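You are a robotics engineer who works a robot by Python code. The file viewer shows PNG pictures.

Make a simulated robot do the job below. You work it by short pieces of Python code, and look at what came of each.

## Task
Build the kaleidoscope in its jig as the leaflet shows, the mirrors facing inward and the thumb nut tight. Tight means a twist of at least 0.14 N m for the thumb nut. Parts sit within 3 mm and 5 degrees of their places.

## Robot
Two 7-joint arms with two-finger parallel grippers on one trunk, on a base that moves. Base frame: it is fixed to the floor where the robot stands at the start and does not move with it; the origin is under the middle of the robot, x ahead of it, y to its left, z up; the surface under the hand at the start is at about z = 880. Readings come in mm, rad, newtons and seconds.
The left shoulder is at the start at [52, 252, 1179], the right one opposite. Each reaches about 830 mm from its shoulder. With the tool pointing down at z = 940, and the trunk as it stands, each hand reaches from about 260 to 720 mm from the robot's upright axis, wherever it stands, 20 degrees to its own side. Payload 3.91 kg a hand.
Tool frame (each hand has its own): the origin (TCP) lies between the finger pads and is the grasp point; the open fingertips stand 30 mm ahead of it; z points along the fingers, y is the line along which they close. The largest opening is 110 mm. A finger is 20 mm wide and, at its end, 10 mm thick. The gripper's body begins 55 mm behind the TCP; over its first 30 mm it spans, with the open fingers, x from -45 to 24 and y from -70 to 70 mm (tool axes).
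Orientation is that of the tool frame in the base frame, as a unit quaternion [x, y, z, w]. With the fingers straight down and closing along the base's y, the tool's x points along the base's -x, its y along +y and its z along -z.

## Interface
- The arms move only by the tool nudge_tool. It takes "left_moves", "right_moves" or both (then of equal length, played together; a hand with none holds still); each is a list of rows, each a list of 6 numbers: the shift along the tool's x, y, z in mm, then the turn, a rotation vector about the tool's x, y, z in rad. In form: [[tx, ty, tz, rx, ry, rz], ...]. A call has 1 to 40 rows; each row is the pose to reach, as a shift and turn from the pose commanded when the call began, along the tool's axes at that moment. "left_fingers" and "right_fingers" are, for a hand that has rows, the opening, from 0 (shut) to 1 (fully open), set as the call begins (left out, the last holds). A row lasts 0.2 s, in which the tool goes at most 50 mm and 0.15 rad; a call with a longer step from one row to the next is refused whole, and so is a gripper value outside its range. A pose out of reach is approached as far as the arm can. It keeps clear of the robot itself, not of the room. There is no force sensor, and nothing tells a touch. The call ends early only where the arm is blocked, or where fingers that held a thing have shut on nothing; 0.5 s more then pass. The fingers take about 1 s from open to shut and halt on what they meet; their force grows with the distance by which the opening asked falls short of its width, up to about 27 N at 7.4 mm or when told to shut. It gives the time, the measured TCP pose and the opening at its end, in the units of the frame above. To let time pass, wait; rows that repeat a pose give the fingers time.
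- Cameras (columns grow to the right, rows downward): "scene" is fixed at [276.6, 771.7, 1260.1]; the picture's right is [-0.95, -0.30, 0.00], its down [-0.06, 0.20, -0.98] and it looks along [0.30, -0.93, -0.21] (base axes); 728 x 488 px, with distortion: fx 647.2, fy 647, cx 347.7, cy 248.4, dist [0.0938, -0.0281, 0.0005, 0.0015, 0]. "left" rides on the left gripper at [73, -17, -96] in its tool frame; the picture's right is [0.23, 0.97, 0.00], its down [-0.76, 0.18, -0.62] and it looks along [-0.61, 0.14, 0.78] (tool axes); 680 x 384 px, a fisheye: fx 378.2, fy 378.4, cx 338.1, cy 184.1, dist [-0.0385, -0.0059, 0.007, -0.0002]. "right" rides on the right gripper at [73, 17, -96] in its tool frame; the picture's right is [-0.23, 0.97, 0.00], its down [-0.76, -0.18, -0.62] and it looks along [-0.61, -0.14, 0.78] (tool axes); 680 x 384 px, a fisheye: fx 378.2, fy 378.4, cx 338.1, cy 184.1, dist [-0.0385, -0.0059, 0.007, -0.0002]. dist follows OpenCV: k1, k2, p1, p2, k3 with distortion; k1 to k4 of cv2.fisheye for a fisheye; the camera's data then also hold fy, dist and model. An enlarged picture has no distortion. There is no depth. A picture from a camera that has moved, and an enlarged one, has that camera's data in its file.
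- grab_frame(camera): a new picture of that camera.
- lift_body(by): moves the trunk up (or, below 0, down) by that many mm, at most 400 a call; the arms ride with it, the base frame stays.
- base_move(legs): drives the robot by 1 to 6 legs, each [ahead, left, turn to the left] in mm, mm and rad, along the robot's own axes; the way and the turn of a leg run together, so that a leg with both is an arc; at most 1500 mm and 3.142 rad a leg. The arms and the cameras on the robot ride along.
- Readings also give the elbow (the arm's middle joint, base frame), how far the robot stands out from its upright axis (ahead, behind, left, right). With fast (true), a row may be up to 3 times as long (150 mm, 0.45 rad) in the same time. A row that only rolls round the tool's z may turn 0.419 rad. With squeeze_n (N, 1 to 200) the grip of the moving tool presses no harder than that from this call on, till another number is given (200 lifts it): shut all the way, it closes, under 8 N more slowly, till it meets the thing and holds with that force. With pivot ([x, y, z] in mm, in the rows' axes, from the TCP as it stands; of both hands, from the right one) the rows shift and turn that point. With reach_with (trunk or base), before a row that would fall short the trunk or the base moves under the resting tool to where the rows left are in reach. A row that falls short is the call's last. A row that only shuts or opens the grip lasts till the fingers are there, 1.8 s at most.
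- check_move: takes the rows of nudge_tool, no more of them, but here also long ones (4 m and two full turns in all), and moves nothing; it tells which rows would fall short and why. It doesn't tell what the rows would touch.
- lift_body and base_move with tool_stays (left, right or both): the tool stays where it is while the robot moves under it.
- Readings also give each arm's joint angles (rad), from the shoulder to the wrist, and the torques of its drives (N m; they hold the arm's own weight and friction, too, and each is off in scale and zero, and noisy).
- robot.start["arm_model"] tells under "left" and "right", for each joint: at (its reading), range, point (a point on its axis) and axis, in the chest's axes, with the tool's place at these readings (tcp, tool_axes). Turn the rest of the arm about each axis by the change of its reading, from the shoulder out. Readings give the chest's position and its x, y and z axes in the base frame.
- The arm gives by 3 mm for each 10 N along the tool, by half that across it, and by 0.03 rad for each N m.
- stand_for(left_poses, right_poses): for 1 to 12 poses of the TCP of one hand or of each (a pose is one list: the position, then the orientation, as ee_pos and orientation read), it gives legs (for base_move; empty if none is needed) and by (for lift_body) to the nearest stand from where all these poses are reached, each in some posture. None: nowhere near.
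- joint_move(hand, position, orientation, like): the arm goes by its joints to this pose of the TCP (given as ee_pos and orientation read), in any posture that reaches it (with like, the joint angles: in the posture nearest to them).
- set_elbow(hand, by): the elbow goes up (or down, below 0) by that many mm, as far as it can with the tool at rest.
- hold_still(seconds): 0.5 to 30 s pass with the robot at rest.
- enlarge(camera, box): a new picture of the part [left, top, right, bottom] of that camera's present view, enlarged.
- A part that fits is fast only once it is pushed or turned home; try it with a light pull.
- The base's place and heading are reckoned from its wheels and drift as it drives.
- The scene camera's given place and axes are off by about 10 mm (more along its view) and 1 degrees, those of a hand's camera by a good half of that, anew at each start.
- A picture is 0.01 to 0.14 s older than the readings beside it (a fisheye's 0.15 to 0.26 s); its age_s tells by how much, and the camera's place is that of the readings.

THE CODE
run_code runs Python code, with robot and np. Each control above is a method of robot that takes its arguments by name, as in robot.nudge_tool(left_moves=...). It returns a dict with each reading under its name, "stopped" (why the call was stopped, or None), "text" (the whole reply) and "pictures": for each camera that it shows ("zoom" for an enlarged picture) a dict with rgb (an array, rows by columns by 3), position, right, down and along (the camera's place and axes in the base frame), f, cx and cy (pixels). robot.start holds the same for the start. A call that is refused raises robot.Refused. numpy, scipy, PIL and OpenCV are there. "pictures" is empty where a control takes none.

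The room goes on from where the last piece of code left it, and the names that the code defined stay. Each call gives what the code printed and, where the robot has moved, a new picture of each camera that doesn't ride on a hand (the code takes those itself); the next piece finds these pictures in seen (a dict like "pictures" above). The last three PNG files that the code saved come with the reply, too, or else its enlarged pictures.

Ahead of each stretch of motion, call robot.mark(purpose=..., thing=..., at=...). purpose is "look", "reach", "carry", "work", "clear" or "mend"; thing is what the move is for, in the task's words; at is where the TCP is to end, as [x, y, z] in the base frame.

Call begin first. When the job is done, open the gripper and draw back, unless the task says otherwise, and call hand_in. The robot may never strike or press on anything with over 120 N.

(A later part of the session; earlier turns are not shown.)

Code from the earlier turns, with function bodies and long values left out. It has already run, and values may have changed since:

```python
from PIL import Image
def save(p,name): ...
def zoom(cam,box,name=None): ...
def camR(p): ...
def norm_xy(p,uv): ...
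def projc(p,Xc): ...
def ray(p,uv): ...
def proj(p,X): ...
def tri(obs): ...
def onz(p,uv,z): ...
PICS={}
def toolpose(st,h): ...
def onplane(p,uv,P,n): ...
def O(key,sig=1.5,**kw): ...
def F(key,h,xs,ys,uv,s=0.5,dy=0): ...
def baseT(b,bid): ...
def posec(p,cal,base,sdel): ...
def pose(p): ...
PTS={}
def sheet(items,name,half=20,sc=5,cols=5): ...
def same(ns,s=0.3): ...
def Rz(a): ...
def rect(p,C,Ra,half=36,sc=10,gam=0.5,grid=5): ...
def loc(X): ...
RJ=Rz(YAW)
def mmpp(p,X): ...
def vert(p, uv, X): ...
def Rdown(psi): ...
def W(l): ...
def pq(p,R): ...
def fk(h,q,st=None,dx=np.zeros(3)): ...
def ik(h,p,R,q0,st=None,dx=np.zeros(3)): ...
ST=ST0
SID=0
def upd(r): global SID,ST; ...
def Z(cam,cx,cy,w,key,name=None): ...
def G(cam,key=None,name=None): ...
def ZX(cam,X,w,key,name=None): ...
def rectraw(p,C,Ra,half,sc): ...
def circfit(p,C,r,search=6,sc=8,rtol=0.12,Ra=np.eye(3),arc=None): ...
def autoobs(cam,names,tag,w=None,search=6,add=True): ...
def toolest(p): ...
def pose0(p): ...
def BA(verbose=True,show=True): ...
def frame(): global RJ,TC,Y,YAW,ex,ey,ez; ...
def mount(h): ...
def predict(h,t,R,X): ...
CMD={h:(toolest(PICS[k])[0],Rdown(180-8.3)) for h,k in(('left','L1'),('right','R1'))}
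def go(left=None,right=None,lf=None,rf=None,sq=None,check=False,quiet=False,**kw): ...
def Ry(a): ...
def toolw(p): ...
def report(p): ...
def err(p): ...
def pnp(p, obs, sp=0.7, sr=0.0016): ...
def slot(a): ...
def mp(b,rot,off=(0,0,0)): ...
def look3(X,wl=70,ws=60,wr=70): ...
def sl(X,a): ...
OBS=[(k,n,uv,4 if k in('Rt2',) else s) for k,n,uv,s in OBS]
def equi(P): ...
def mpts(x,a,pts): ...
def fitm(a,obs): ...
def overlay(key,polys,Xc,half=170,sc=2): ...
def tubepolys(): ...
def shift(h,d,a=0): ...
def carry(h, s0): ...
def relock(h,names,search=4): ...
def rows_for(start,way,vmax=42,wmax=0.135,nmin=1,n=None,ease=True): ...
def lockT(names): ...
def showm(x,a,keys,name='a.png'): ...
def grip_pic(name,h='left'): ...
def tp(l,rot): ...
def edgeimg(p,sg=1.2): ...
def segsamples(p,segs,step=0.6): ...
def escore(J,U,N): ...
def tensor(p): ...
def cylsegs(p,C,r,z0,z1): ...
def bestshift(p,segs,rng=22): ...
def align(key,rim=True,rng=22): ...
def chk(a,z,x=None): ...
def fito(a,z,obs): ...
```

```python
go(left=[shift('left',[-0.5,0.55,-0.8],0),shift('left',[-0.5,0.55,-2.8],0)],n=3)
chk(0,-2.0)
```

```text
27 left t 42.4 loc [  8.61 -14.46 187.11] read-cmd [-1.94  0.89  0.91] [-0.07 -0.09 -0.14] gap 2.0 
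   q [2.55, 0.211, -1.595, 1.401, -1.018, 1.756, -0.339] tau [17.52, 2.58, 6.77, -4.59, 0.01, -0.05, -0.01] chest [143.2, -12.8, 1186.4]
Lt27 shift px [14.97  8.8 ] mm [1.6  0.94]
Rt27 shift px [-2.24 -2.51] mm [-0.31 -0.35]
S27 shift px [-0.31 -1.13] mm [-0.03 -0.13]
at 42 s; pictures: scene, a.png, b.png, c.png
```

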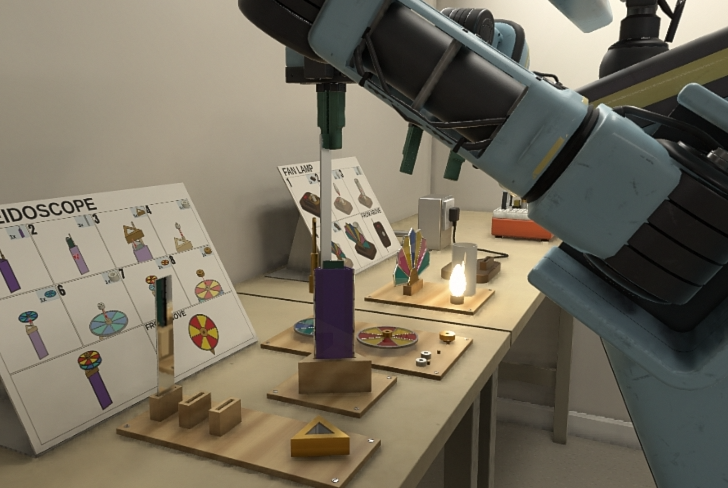

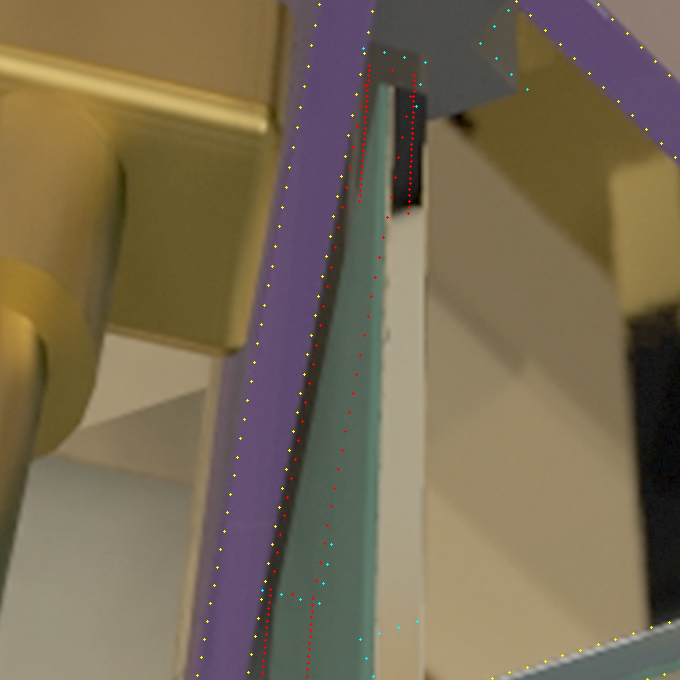

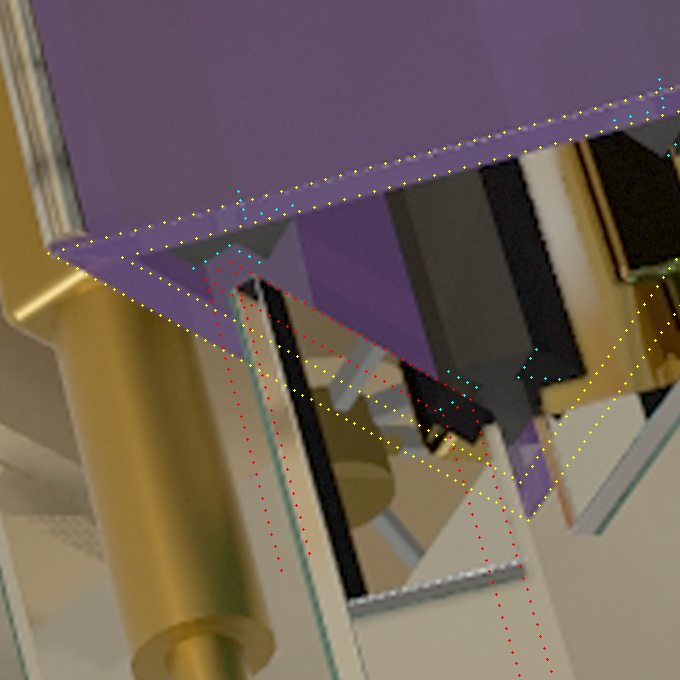

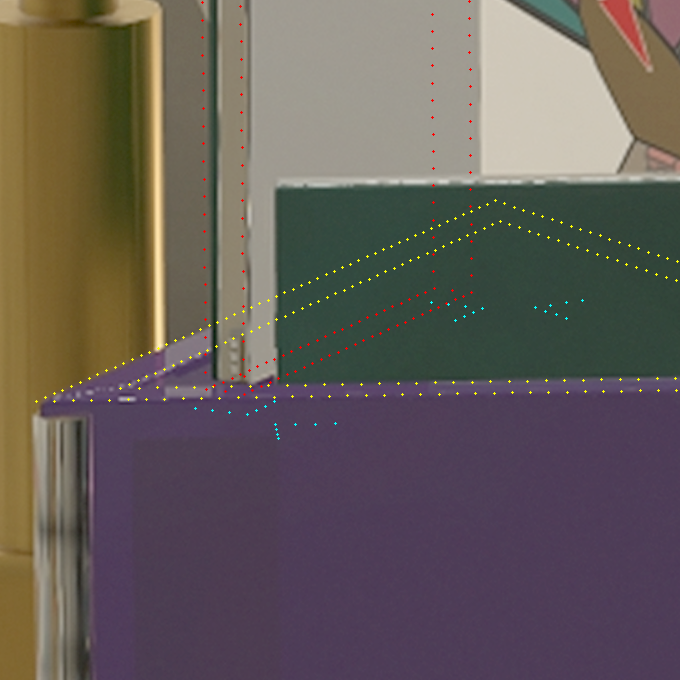

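```python
go(left=[shift('left',[1.4,-1.15,-0.1],0),shift('left',[1.4,-1.15,-0.8],0)],n=3)
chk(0,-2.4)
```

```text
28 left t 43.1 loc [ 11.11 -16.32 187.11] read-cmd [-0.84  0.18  1.71] [-0.09  0.07 -0.14] gap 2.0 
   q [2.546, 0.208, -1.595, 1.396, -1.019, 1.756, -0.34] tau [17.76, 2.36, 7.11, -4.08, -0.06, -0.12, 0.05] chest [143.2, -12.9, 1186.4]
Lt28 shift px [ 7.33 -2.57] mm [ 0.78 -0.28]
Rt28 shift px [-1.46 -1.72] mm [-0.21 -0.24]
S28 shift px [-0.37 -1.13] mm [-0.04 -0.13]
at 43 s; pictures: scene, a.png, b.png, c.png
```

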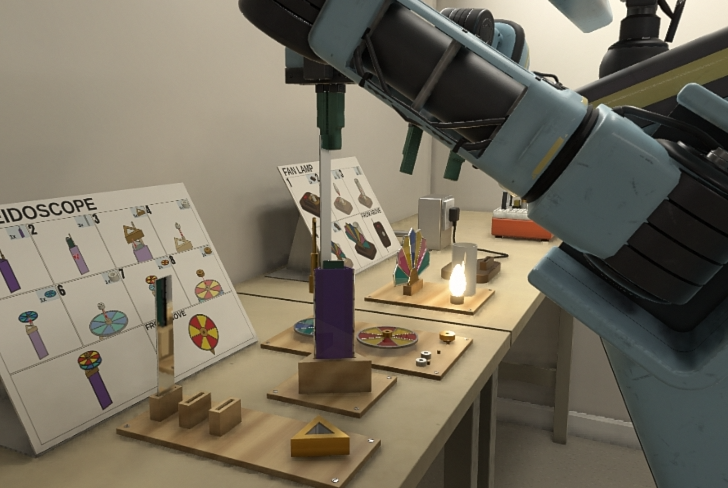

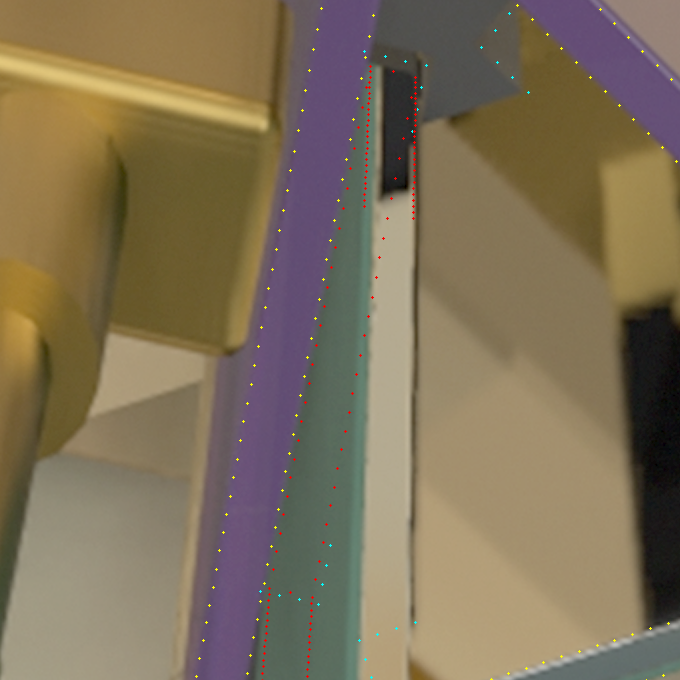

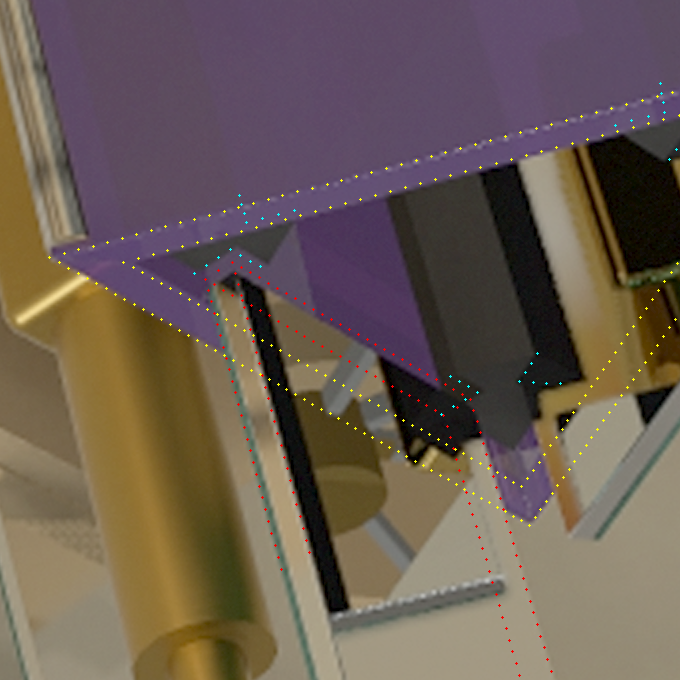

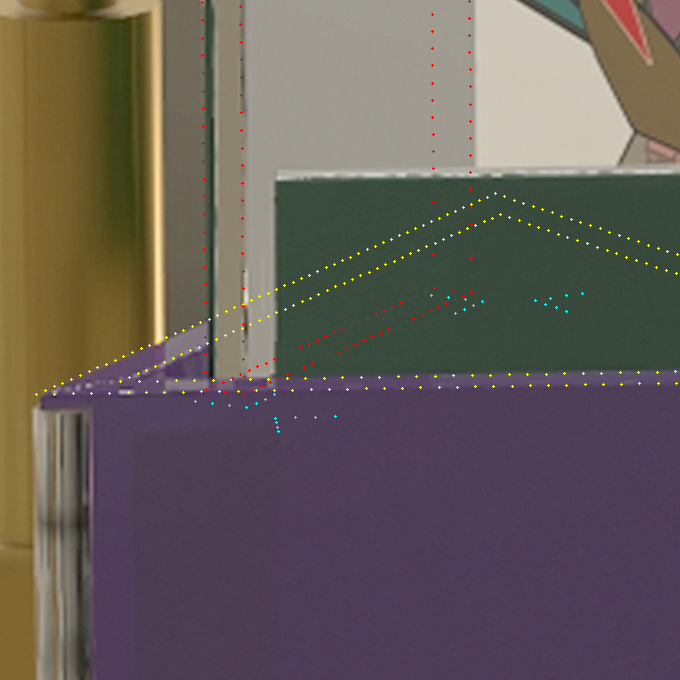

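```python
go(left=[shift('left',[0.3,-0.1,-1],0),shift('left',[0.3,-0.1,-7],0)],n=4)
chk(0,-8.5)
it=autoobs('left',['J2','M1','M4'],'L'+str(SID),add=False)
p=PICS['Lt'+str(SID)]; obs=[('Lt'+str(SID),PTS[n],proj(p,PTS[n])[0]) for n in('Tn','Tp','Tm')]
ZX('left',W(slot(0)*0.5+[0,0,3]),85,'Lt'+str(SID))
pnp(PICS['L'+str(SID)],[(k,PTS[k.split('_')[1]],uv_) for k,_,uv_,_ in it]+obs,1.2,.003); report(PICS['L'+str(SID)])
```

```text
29 left t 44.0 loc [ 11.16 -16.71 179.41] read-cmd [-1.09 -0.11  1.01] [-0.09  0.07 -0.14] gap 2.0 
   q [2.536, 0.213, -1.6, 1.414, -1.028, 1.742, -0.333] tau [17.57, 2.89, 6.8, -4.44, -0.09, -0.16, 0.02] chest [143.1, -12.8, 1186.4]
Lt29 shift px [10.32  3.96] mm [1.08 0.41]
Rt29 shift px [-2.09 -1.19] mm [-0.29 -0.17]
S29 shift px [-0.49 -1.19] mm [-0.06 -0.13]
L29_J2 [-0.76 -0.58] 3.83 0.21
L29_M1 [-0.82  0.63] 3.12 0.3
L29_M4 [-0.75 -0.43] 3.71 0.28
pnp [ 1.28 -0.66 -0.62] [0.11 0.02 0.09] res [ 0.35  2.39  0.33 -1.76 -0.06  0.4  -0.29  0.09 -0.88 -0.47  0.55 -0.16]
left seen [ 12.39 -16.4  178.48] seen-cmd [0.14 0.2  0.08] [ 0.06  0.02 -0.14]
at 44 s; pictures: scene, a.png, b.png, c.png
```

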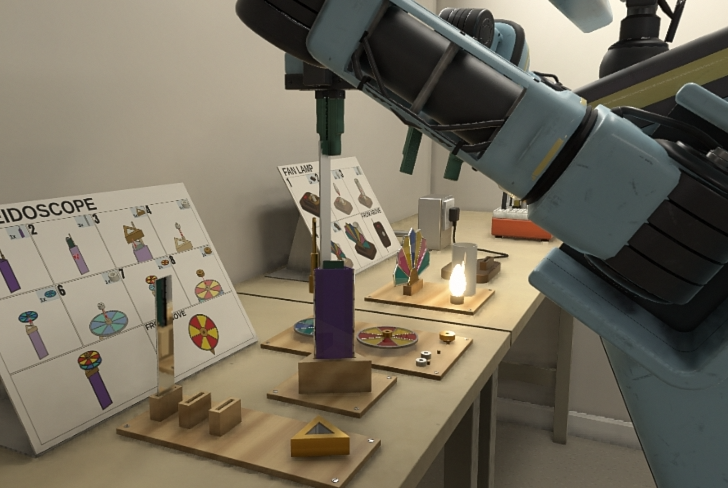

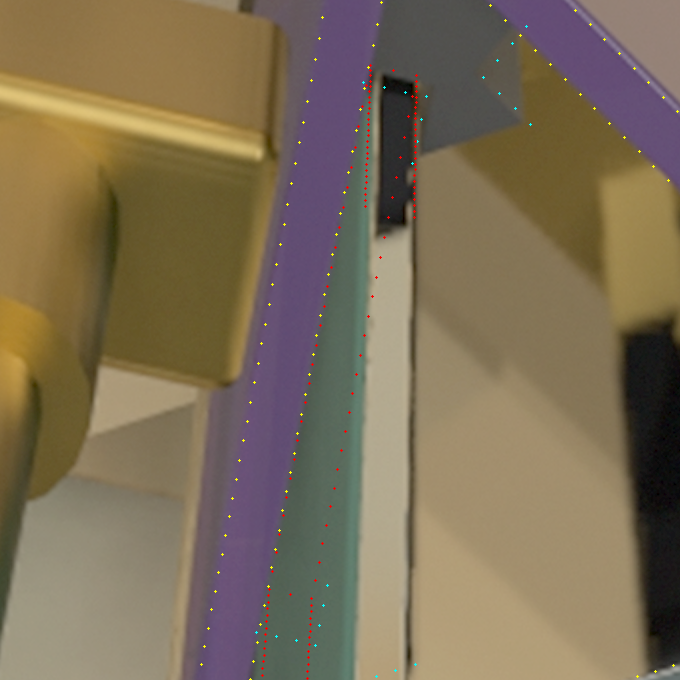

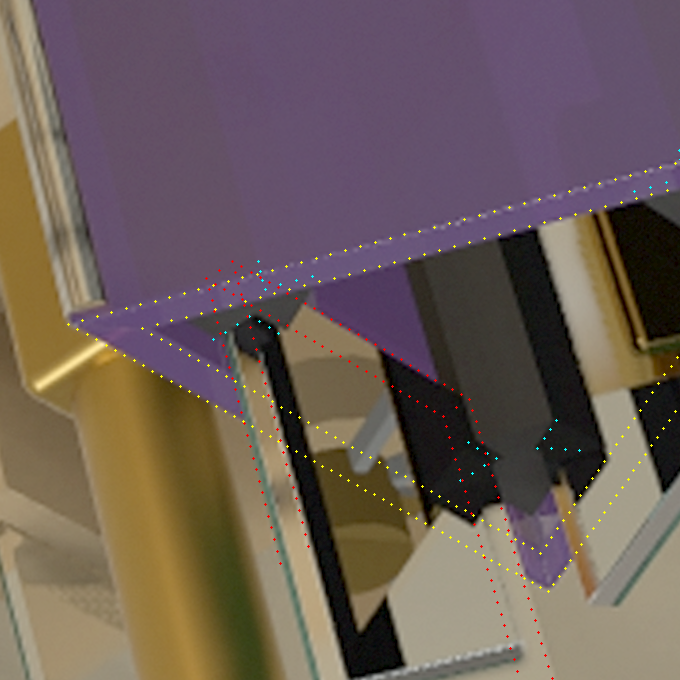

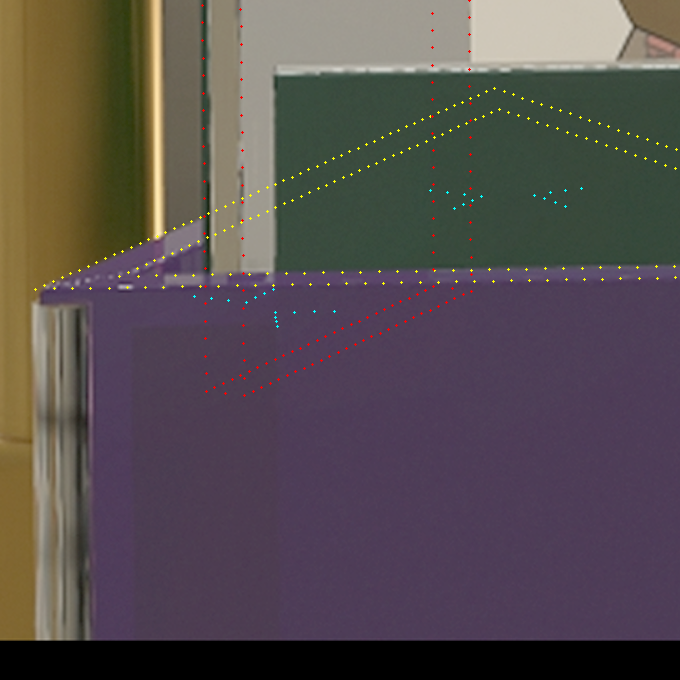

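```python
go(left=[shift('left',[-0.5,0.6,-70],0),shift('left',[-0.5,0.7,-146.5],0)],vmax=15)
s=str(SID); g2=grip_pic('a.png'); G('right','R'+s); carry('right',10)
ZX('scene',W([10,0,35]),130,'S'+s,'b.png'); ZX('right',W([10,0,18]),110,'Rt'+s,'c.png');
```

```text
30 left t 46.8 loc [ 10.58 -14.78  33.01] read-cmd [-1.17  1.12  1.11] [-0.09  0.07 -0.14] gap 2.0 
   q [2.358, 0.265, -1.754, 1.67, -1.197, 1.464, -0.225] tau [18.19, 2.0, 7.85, -3.42, -0.2, -0.16, 0.06] chest [143.2, -12.8, 1186.6]
at 47 s; pictures: scene, a.png, b.png, c.png
```

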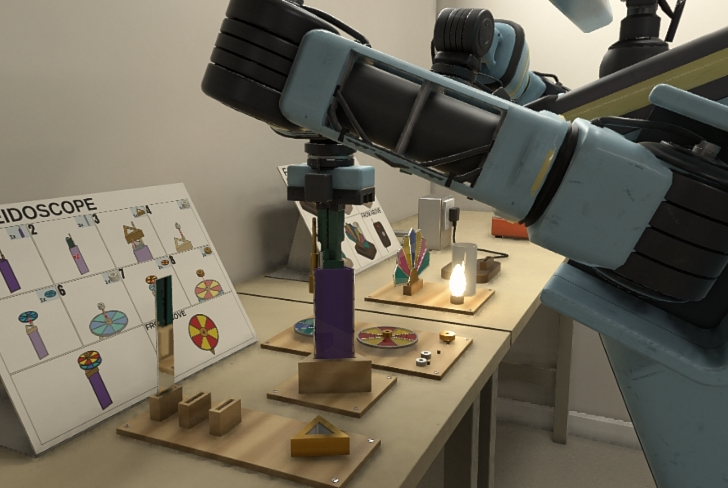

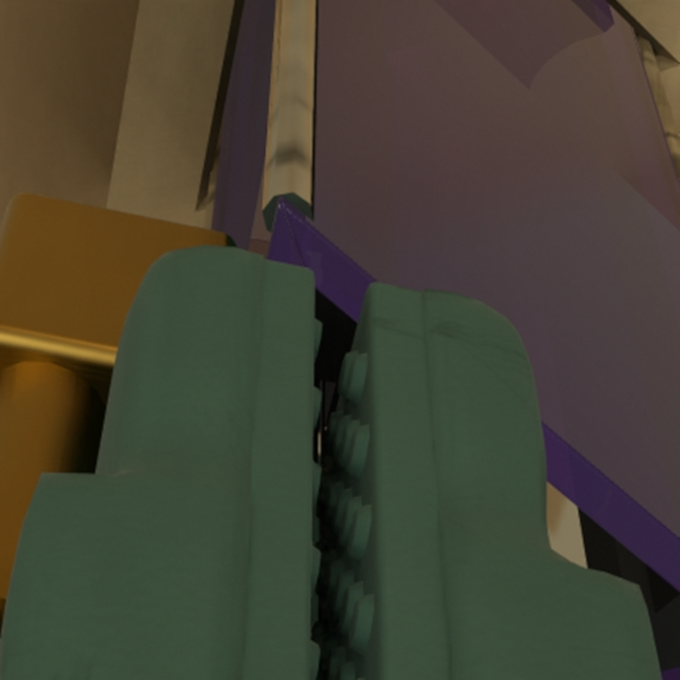

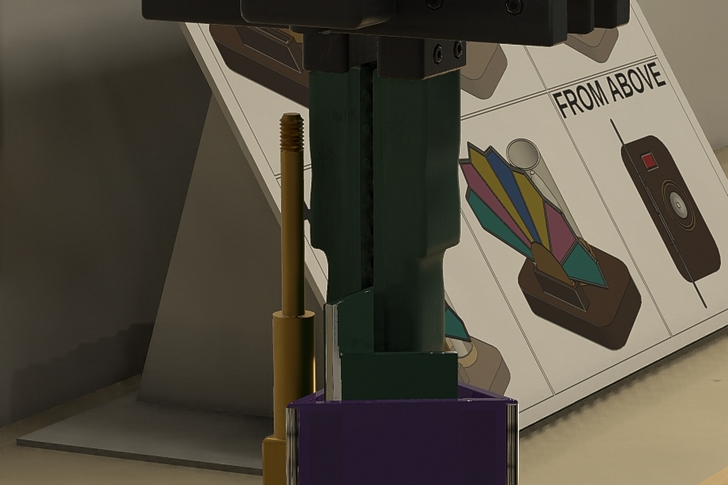

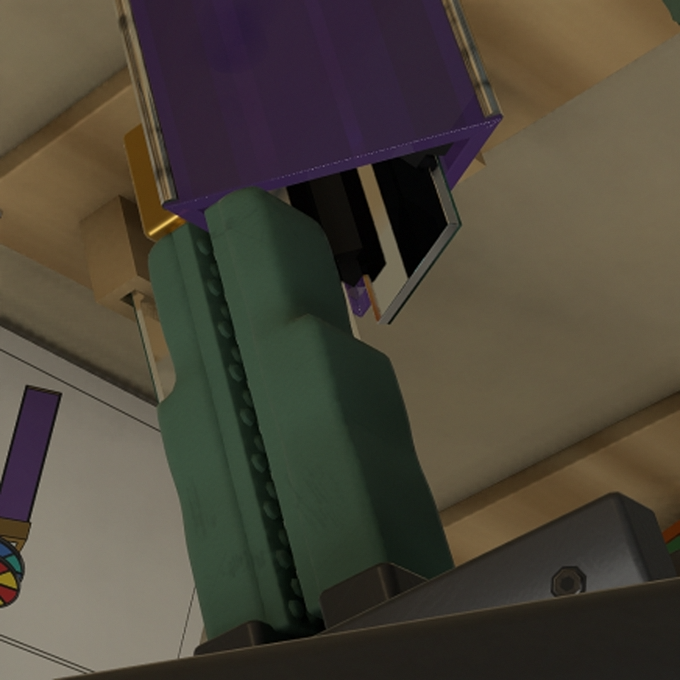

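```python
robot.mark(purpose='clear',thing='second mirror',at=W([0,-18,70]).round().tolist())
go(left=[CMD['left']],lf=5.5)
assert ST['left_finger_gap']>3.5
go(left=[shift('left',[0,-0.5,18]),shift('left',[-12,-2,38])],n=3,ease=False)
ZX('scene',W([0,0,10]),70,'S'+str(SID),'c.png')
robot.mark(purpose='reach',thing='third mirror',at=W([150,169.4,20]).round().tolist())
E=RJ@np.array([0.4,-0.4,0.1])
go(left=[tp((-5,45,80),0),tp((130,160,66),0),tp((150,169.4,52),0),tp((150,169.4,21),0)],lf=21,vmax=32)
s=str(SID); G('left','L'+s)
ZX('left',W([148,165,8]),130,'Lf'+s,'a.png'); ZX('scene',W([148,165,5]),100,'S'+s,'b.png')
it=autoobs('left',['M1','M2'],'L'+s); print(s,proj(PICS['Lf'+s],[PTS['a3'],PTS['b3']]))
```

```text
31 left t 47.8 loc [ 10.47 -14.69  32.91] read-cmd [-1.28  1.21  1.01] [-0.09  0.07 -0.14] gap 8.5 
   q [2.358, 0.267, -1.754, 1.67, -1.197, 1.464, -0.225] tau [18.52, 1.45, 7.79, -3.5, -0.01, -0.08, 0.02] chest [143.1, -12.8, 1186.6]
32 left t 49.0 loc [ -1.14 -17.6   71.01] read-cmd [-0.89  0.3   1.11] [-0.07 -0.09 -0.14] gap 6.8 
   q [2.412, 0.269, -1.702, 1.669, -1.141, 1.525, -0.213] tau [17.82, 1.21, 7.6, -4.33, 0.0, -0.08, -0.02] chest [143.2, -12.9, 1186.6]
33 left t 51.7 loc [148.13 169.41  21.91] read-cmd [-1.47 -0.39  1.01] [-0.09  0.07 -0.14] gap 20.8 
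   q [2.267, 0.513, -1.812, 1.29, -1.292, 1.56, -0.831] tau [21.08, -0.36, 7.52, -2.68, -0.05, -0.13, 0.04] chest [143.3, -12.8, 1186.3]
L33_M1 [-1.09  1.  ] 3.1 0.4
L33_M2 [-0.5   0.87] 3.76 0.31
33 [[443.71 239.42]
 [350.46 584.23]]
at 52 s; pictures: scene, c.png, a.png, b.png
```

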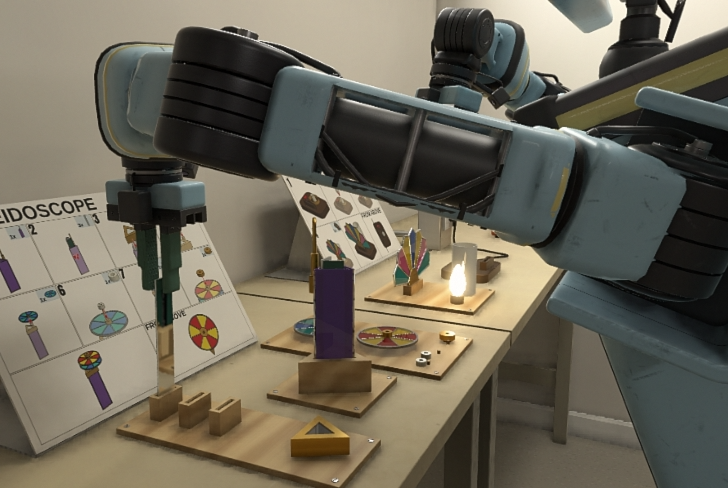

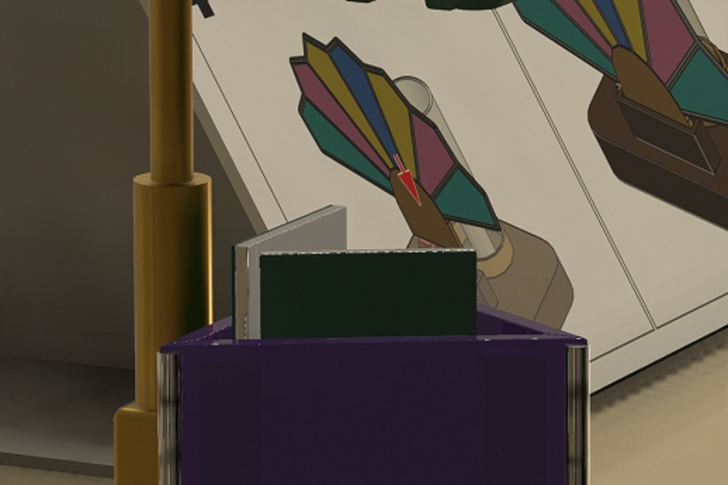

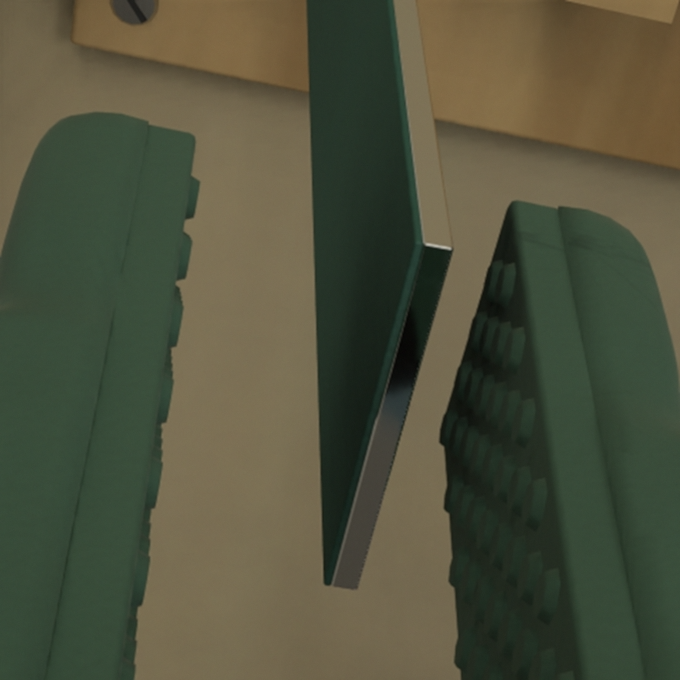

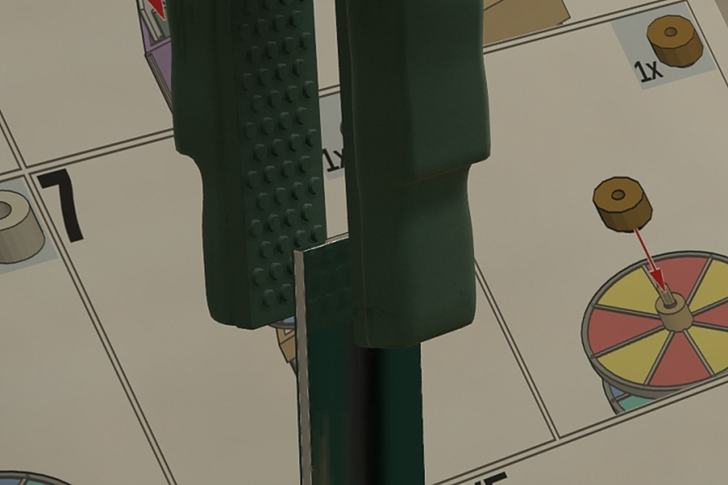

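```python
O('Lf33',a3=(452,249),b3=(357,590))
pnp(PICS['L33'],[(k,PTS[n],uv) for k,n,uv,s in OBS if PICS[k]['sid']==33 and PICS[k]['cam']=='left'],1.2,.002); report(PICS['L33'])
t,R=toolw(PICS['L33']); d=np.array([150,169.4,21])-loc(t); d[2]=0; print(d)
assert np.abs(d).max()<2
go(left=[shift('left',d*0.8)],lf=0,sq=10,nmin=3)
assert 1.2<ST['left_finger_gap']<3
g0=grip_pic(None)
robot.mark(purpose='carry',thing='third mirror',at=W(slot(-120)+[0,0,32]).round().tolist())
LB=190.3; E=RJ@np.array([0.1,0.3,0.0])
way=[shift('left',[0,0,50])]+[mp(b,a) for b,a in [((100,140,-50),-35),((5,70,19),-85),((-18,15,19),-115),(slot(-120)+[0,0,17],-120),(slot(-120)+[0,0,3],-120)]]
go(left=way,vmax=24,wmax=0.11,check=True)
Image.fromarray(g0['rgb']).save('a.png')
```

```text
pnp [ 0.54 -0.68  0.11] [ 0.02 -0.05  0.07] res [-0.66 -0.34  0.49  0.14 -0.22 -0.34  0.24  0.41]
left seen [148.76 169.31  21.76] seen-cmd [-0.84 -0.49  0.86] [-0.09 -0.06 -0.11]
[1.24 0.09 0.  ]
34 left t 53.7 loc [148.58 169.78  22.01] read-cmd [-2.01 -0.09  1.11] [-0.09  0.07 -0.14] gap 1.8 
   q [2.267, 0.513, -1.812, 1.288, -1.293, 1.56, -0.833] tau [20.94, -0.77, 7.62, -2.81, -0.03, -0.1, 0.03] chest [143.2, -12.8, 1186.3]
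25 every row is in reach
at 54 s; pictures: scene, a.png
```

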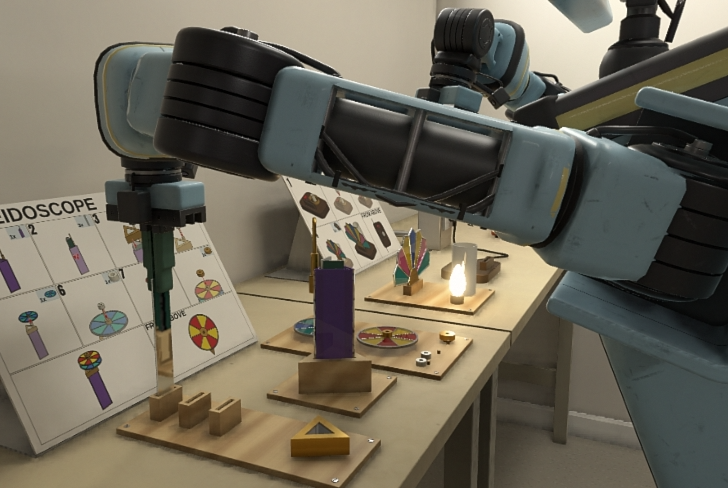

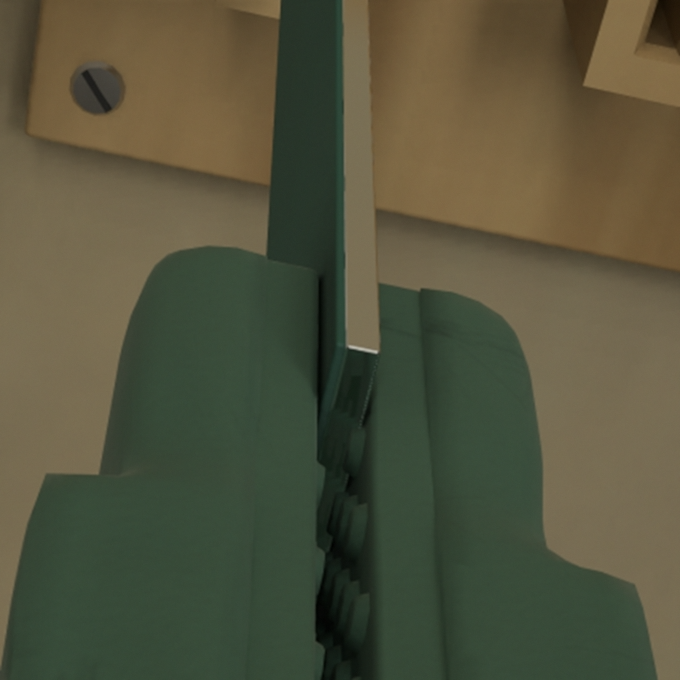

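```python
LB=190.8
way=[shift('left',[0,0,50])]+[mp(b,a) for b,a in [((100,140,-50),-35),((5,70,19),-85),((-18,15,19),-115),(slot(-120)+[0,0,17],-120),(slot(-120)+[0,0,4.5],-120)]]
go(left=way,vmax=24,wmax=0.11)
chk(-120,4.5)
```

```text
35 left t 59.1 loc [ -7.85 -10.39 196.31] read-cmd [-1.93 -0.02  1.01] [ 0.11 -0.02  0.02] gap 1.8 
   q [2.51, 0.234, -1.487, 1.454, -1.054, 1.824, -2.356] tau [17.22, 2.11, 6.93, -3.94, -0.08, -0.08, 0.1] chest [143.3, -13.0, 1186.1]
Lt35 shift px [  4.38 -12.06] mm [ 0.47 -1.29]
Rt35 shift px [-3.25 -1.93] mm [-0.45 -0.27]
S35 shift px [-0.42 -1.15] mm [-0.05 -0.13]
at 59 s; pictures: scene, a.png, b.png, c.png
```

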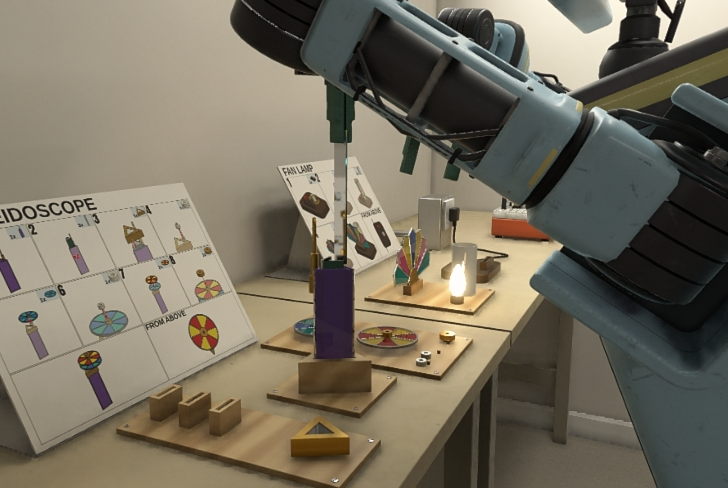

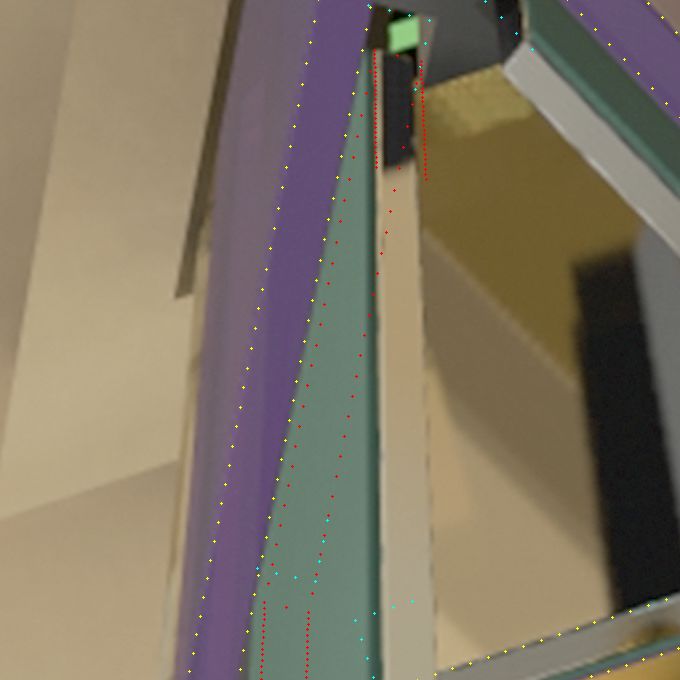

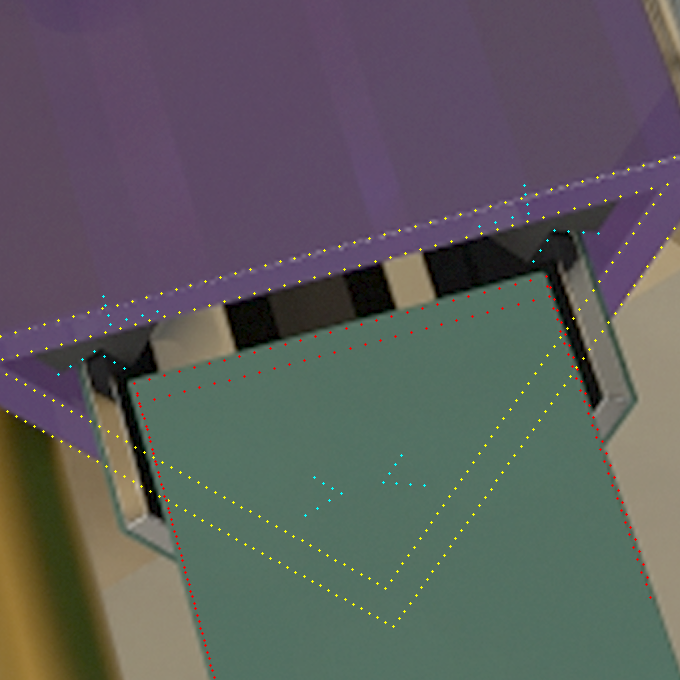

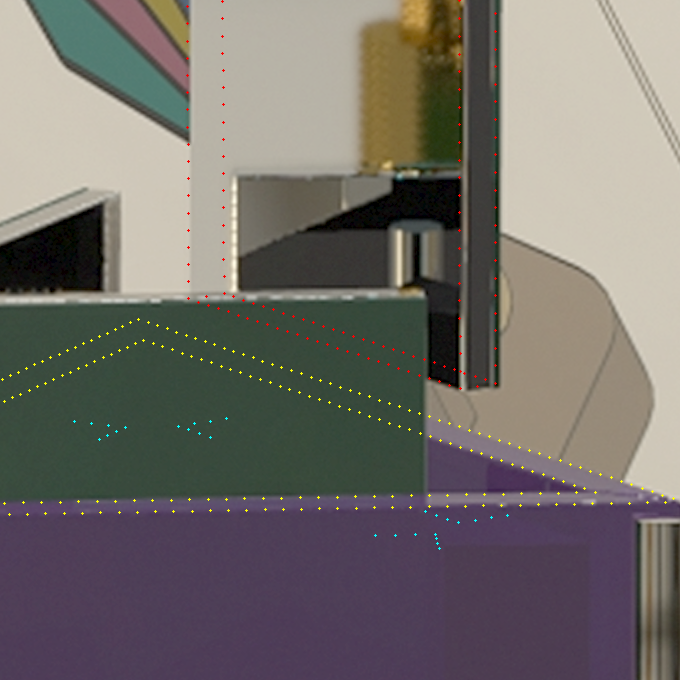

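```python
x=fito(-120,4.5,[('Lt',1,-1,(366,47)),('Lt',-1,-1,(414,57)),('Rt',1,-1,(546,271)),('Rt',1,1,(128,382)),('S',1,-1,(500,387)),('S',-1,-1,(463,391))])
go(left=[shift('left',[11.45-x[0],-x[1]*0.7,-2],-120),shift('left',[11.45-x[0],-x[1]*0.7,-6.2],-120)],n=4)
chk(-120,-1.8)
```

```text
foot (out, side, up, yaw) [11.82  0.04  4.27  0.64] res [ 0.73  0.49 -0.1   0.88 -1.18 -0.44  2.3  -0.86 -0.05 -0.58  0.74  0.22  0.64]
36 left t 60.0 loc [ -7.26  -9.6  190.81] read-cmd [-1.5   0.44  1.71] [ 0.2  -0.16  0.02] gap 1.8 
   q [2.501, 0.239, -1.491, 1.468, -1.061, 1.815, -2.353] tau [17.28, 1.28, 6.95, -4.21, 0.03, -0.04, 0.03] chest [143.3, -12.9, 1186.1]
Lt36 shift px [-5.07 -2.25] mm [-0.53 -0.24]
Rt36 shift px [-2.64 -1.84] mm [-0.37 -0.26]
S36 shift px [-0.48 -1.11] mm [-0.05 -0.12]
at 60 s; pictures: scene, a.png, b.png, c.png
```

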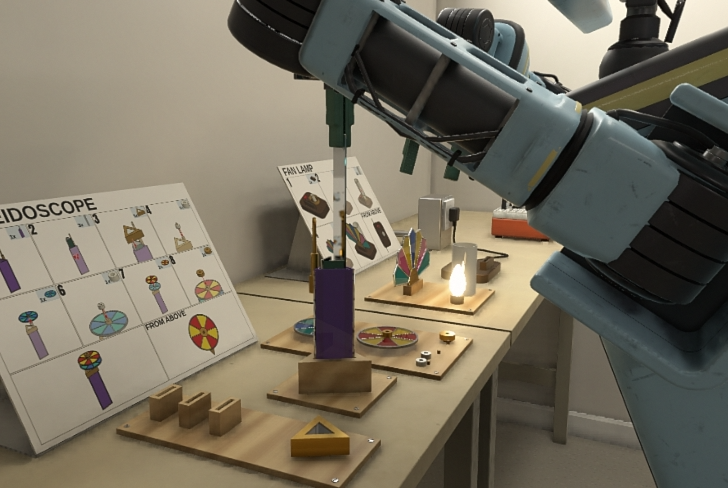

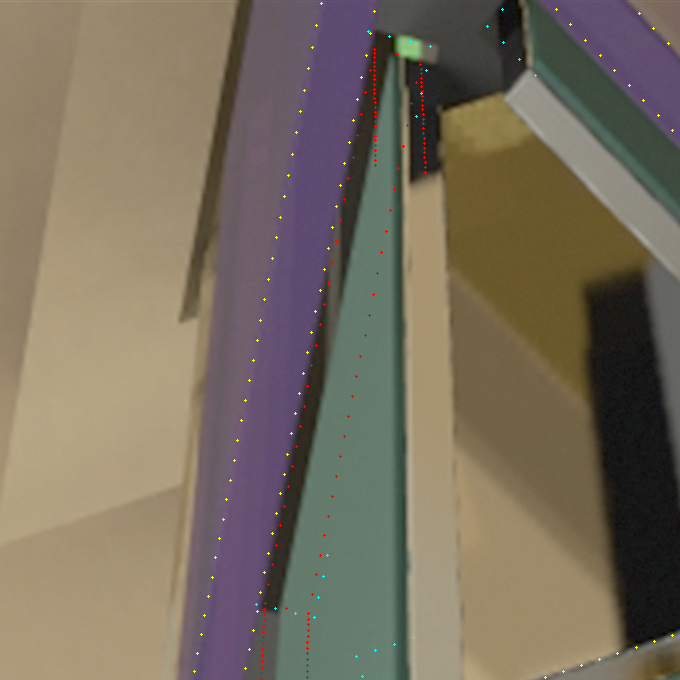

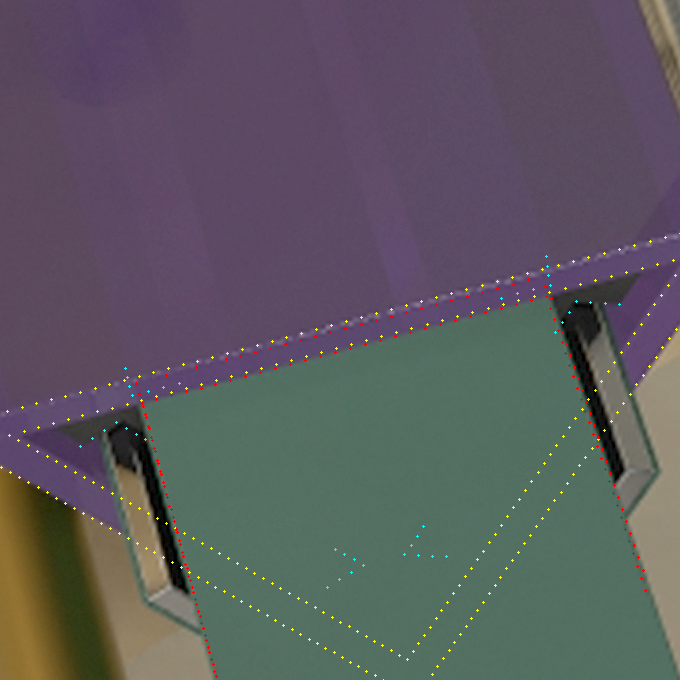

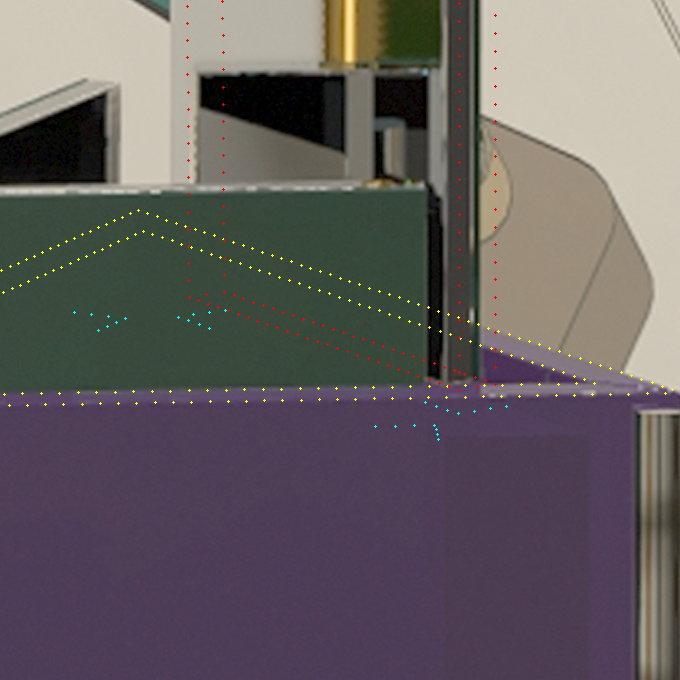

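```python
go(left=[shift('left',[1.4,0,-0.1],-120),shift('left',[1.4,0,-0.9],-120)],n=3)
chk(-120,-2.3)
```

```text
37 left t 60.7 loc [ -7.79  -9.37 190.51] read-cmd [-1.34  1.88  2.31] [ 0.2  -0.16  0.02] gap 1.8 
   q [2.499, 0.237, -1.491, 1.471, -1.061, 1.813, -2.347] tau [17.14, 2.41, 7.19, -4.09, 0.12, -0.15, 0.03] chest [143.3, -12.9, 1186.1]
Lt37 shift px [  3.6  -11.11] mm [ 0.38 -1.16]
Rt37 shift px [-1.87 -1.9 ] mm [-0.26 -0.27]
S37 shift px [-0.37 -1.29] mm [-0.04 -0.14]
at 61 s; pictures: scene, a.png, b.png, c.png
```

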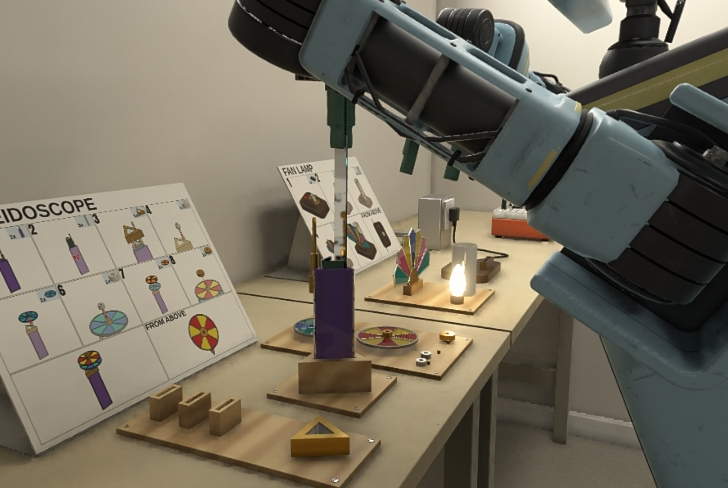

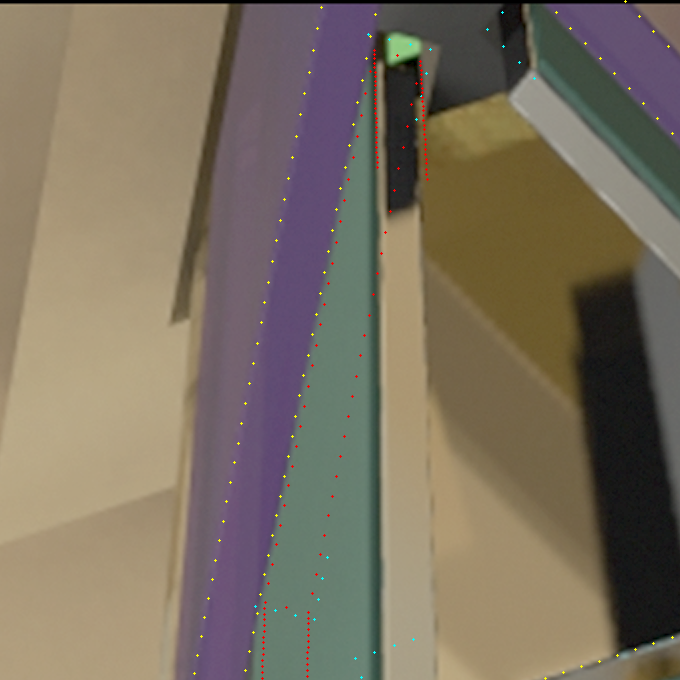

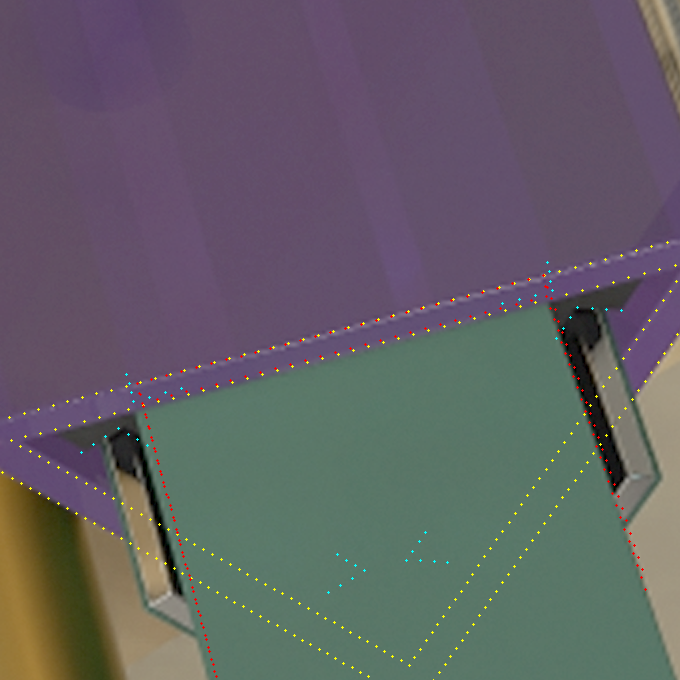

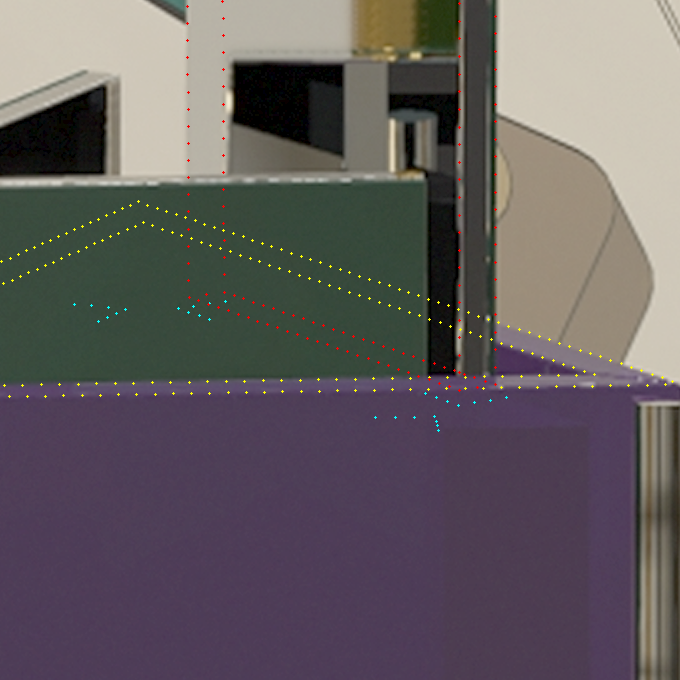

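```python
g0=grip_pic(None)
go(left=[shift('left',[0.1,-0.15,-1],-120),shift('left',[0.1,-0.15,-7],-120)],n=4)
chk(-120,-9); g1=grip_pic(None)
Image.fromarray(np.hstack([g0['rgb'][:,170:510],g1['rgb'][:,170:510]])).save('c.png')
def lockL(names):
    s=str(SID); it=autoobs('left',names,'L'+s,add=False)
    p=PICS['Lt'+s]; obs=[('Lu'+s,PTS[n],proj(p,PTS[n])[0]) for n in('Tn','Tp','Tm')]
    ZX('left',W(slot(-120)*0.5+[0,0,3]),85,'Lu'+s)
    pnp(PICS['L'+s],[(k,PTS[k.split('_')[1]],uv_) for k,_,uv_,_ in it]+obs,1.2,.003); report(PICS['L'+s])
lockL(['W3','W4','blue','red']); print(sl(toolw(PICS['L'+str(SID)])[0],-120))
```

```text
38 left t 61.8 loc [ -8.3   -9.34 182.11] read-cmd [-1.67  1.92  0.91] [ 0.2  -0.16  0.02] gap 1.8 
   q [2.489, 0.244, -1.504, 1.491, -1.065, 1.792, -2.344] tau [17.3, 2.17, 7.15, -4.11, 0.06, 0.0, 0.05] chest [143.7, -13.0, 1187.6]
Lt38 shift px [ 5.76 -8.07] mm [ 0.59 -0.83]
Rt38 shift px [-3.68 -2.25] mm [-0.52 -0.31]
S38 shift px [-0.35 -1.28] mm [-0.04 -0.14]
L38_W3 [-0.93 -3.94] 3.68 0.09
L38_W4 [-1.42  0.32] 3.19 0.38
L38_blue [-1.78  0.1 ] 3.29 0.67
L38_red [-1.48  0.6 ] 3.3 0.74
pnp [ 0.11 -1.63  0.24] [ 0.11 -0.04  0.26] res [10.29 -5.14 -2.26  0.04  0.62  1.21  0.26  0.63  0.79 -0.88 -0.62  1.07 -1.39  0.03]
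left seen [ -6.4  -11.74 182.13] seen-cmd [ 0.24 -0.47  0.93] [ 0.34 -0.09  0.19]
[ 13.36   0.33 182.13]
at 62 s; pictures: scene, a.png, b.png, c.png
```

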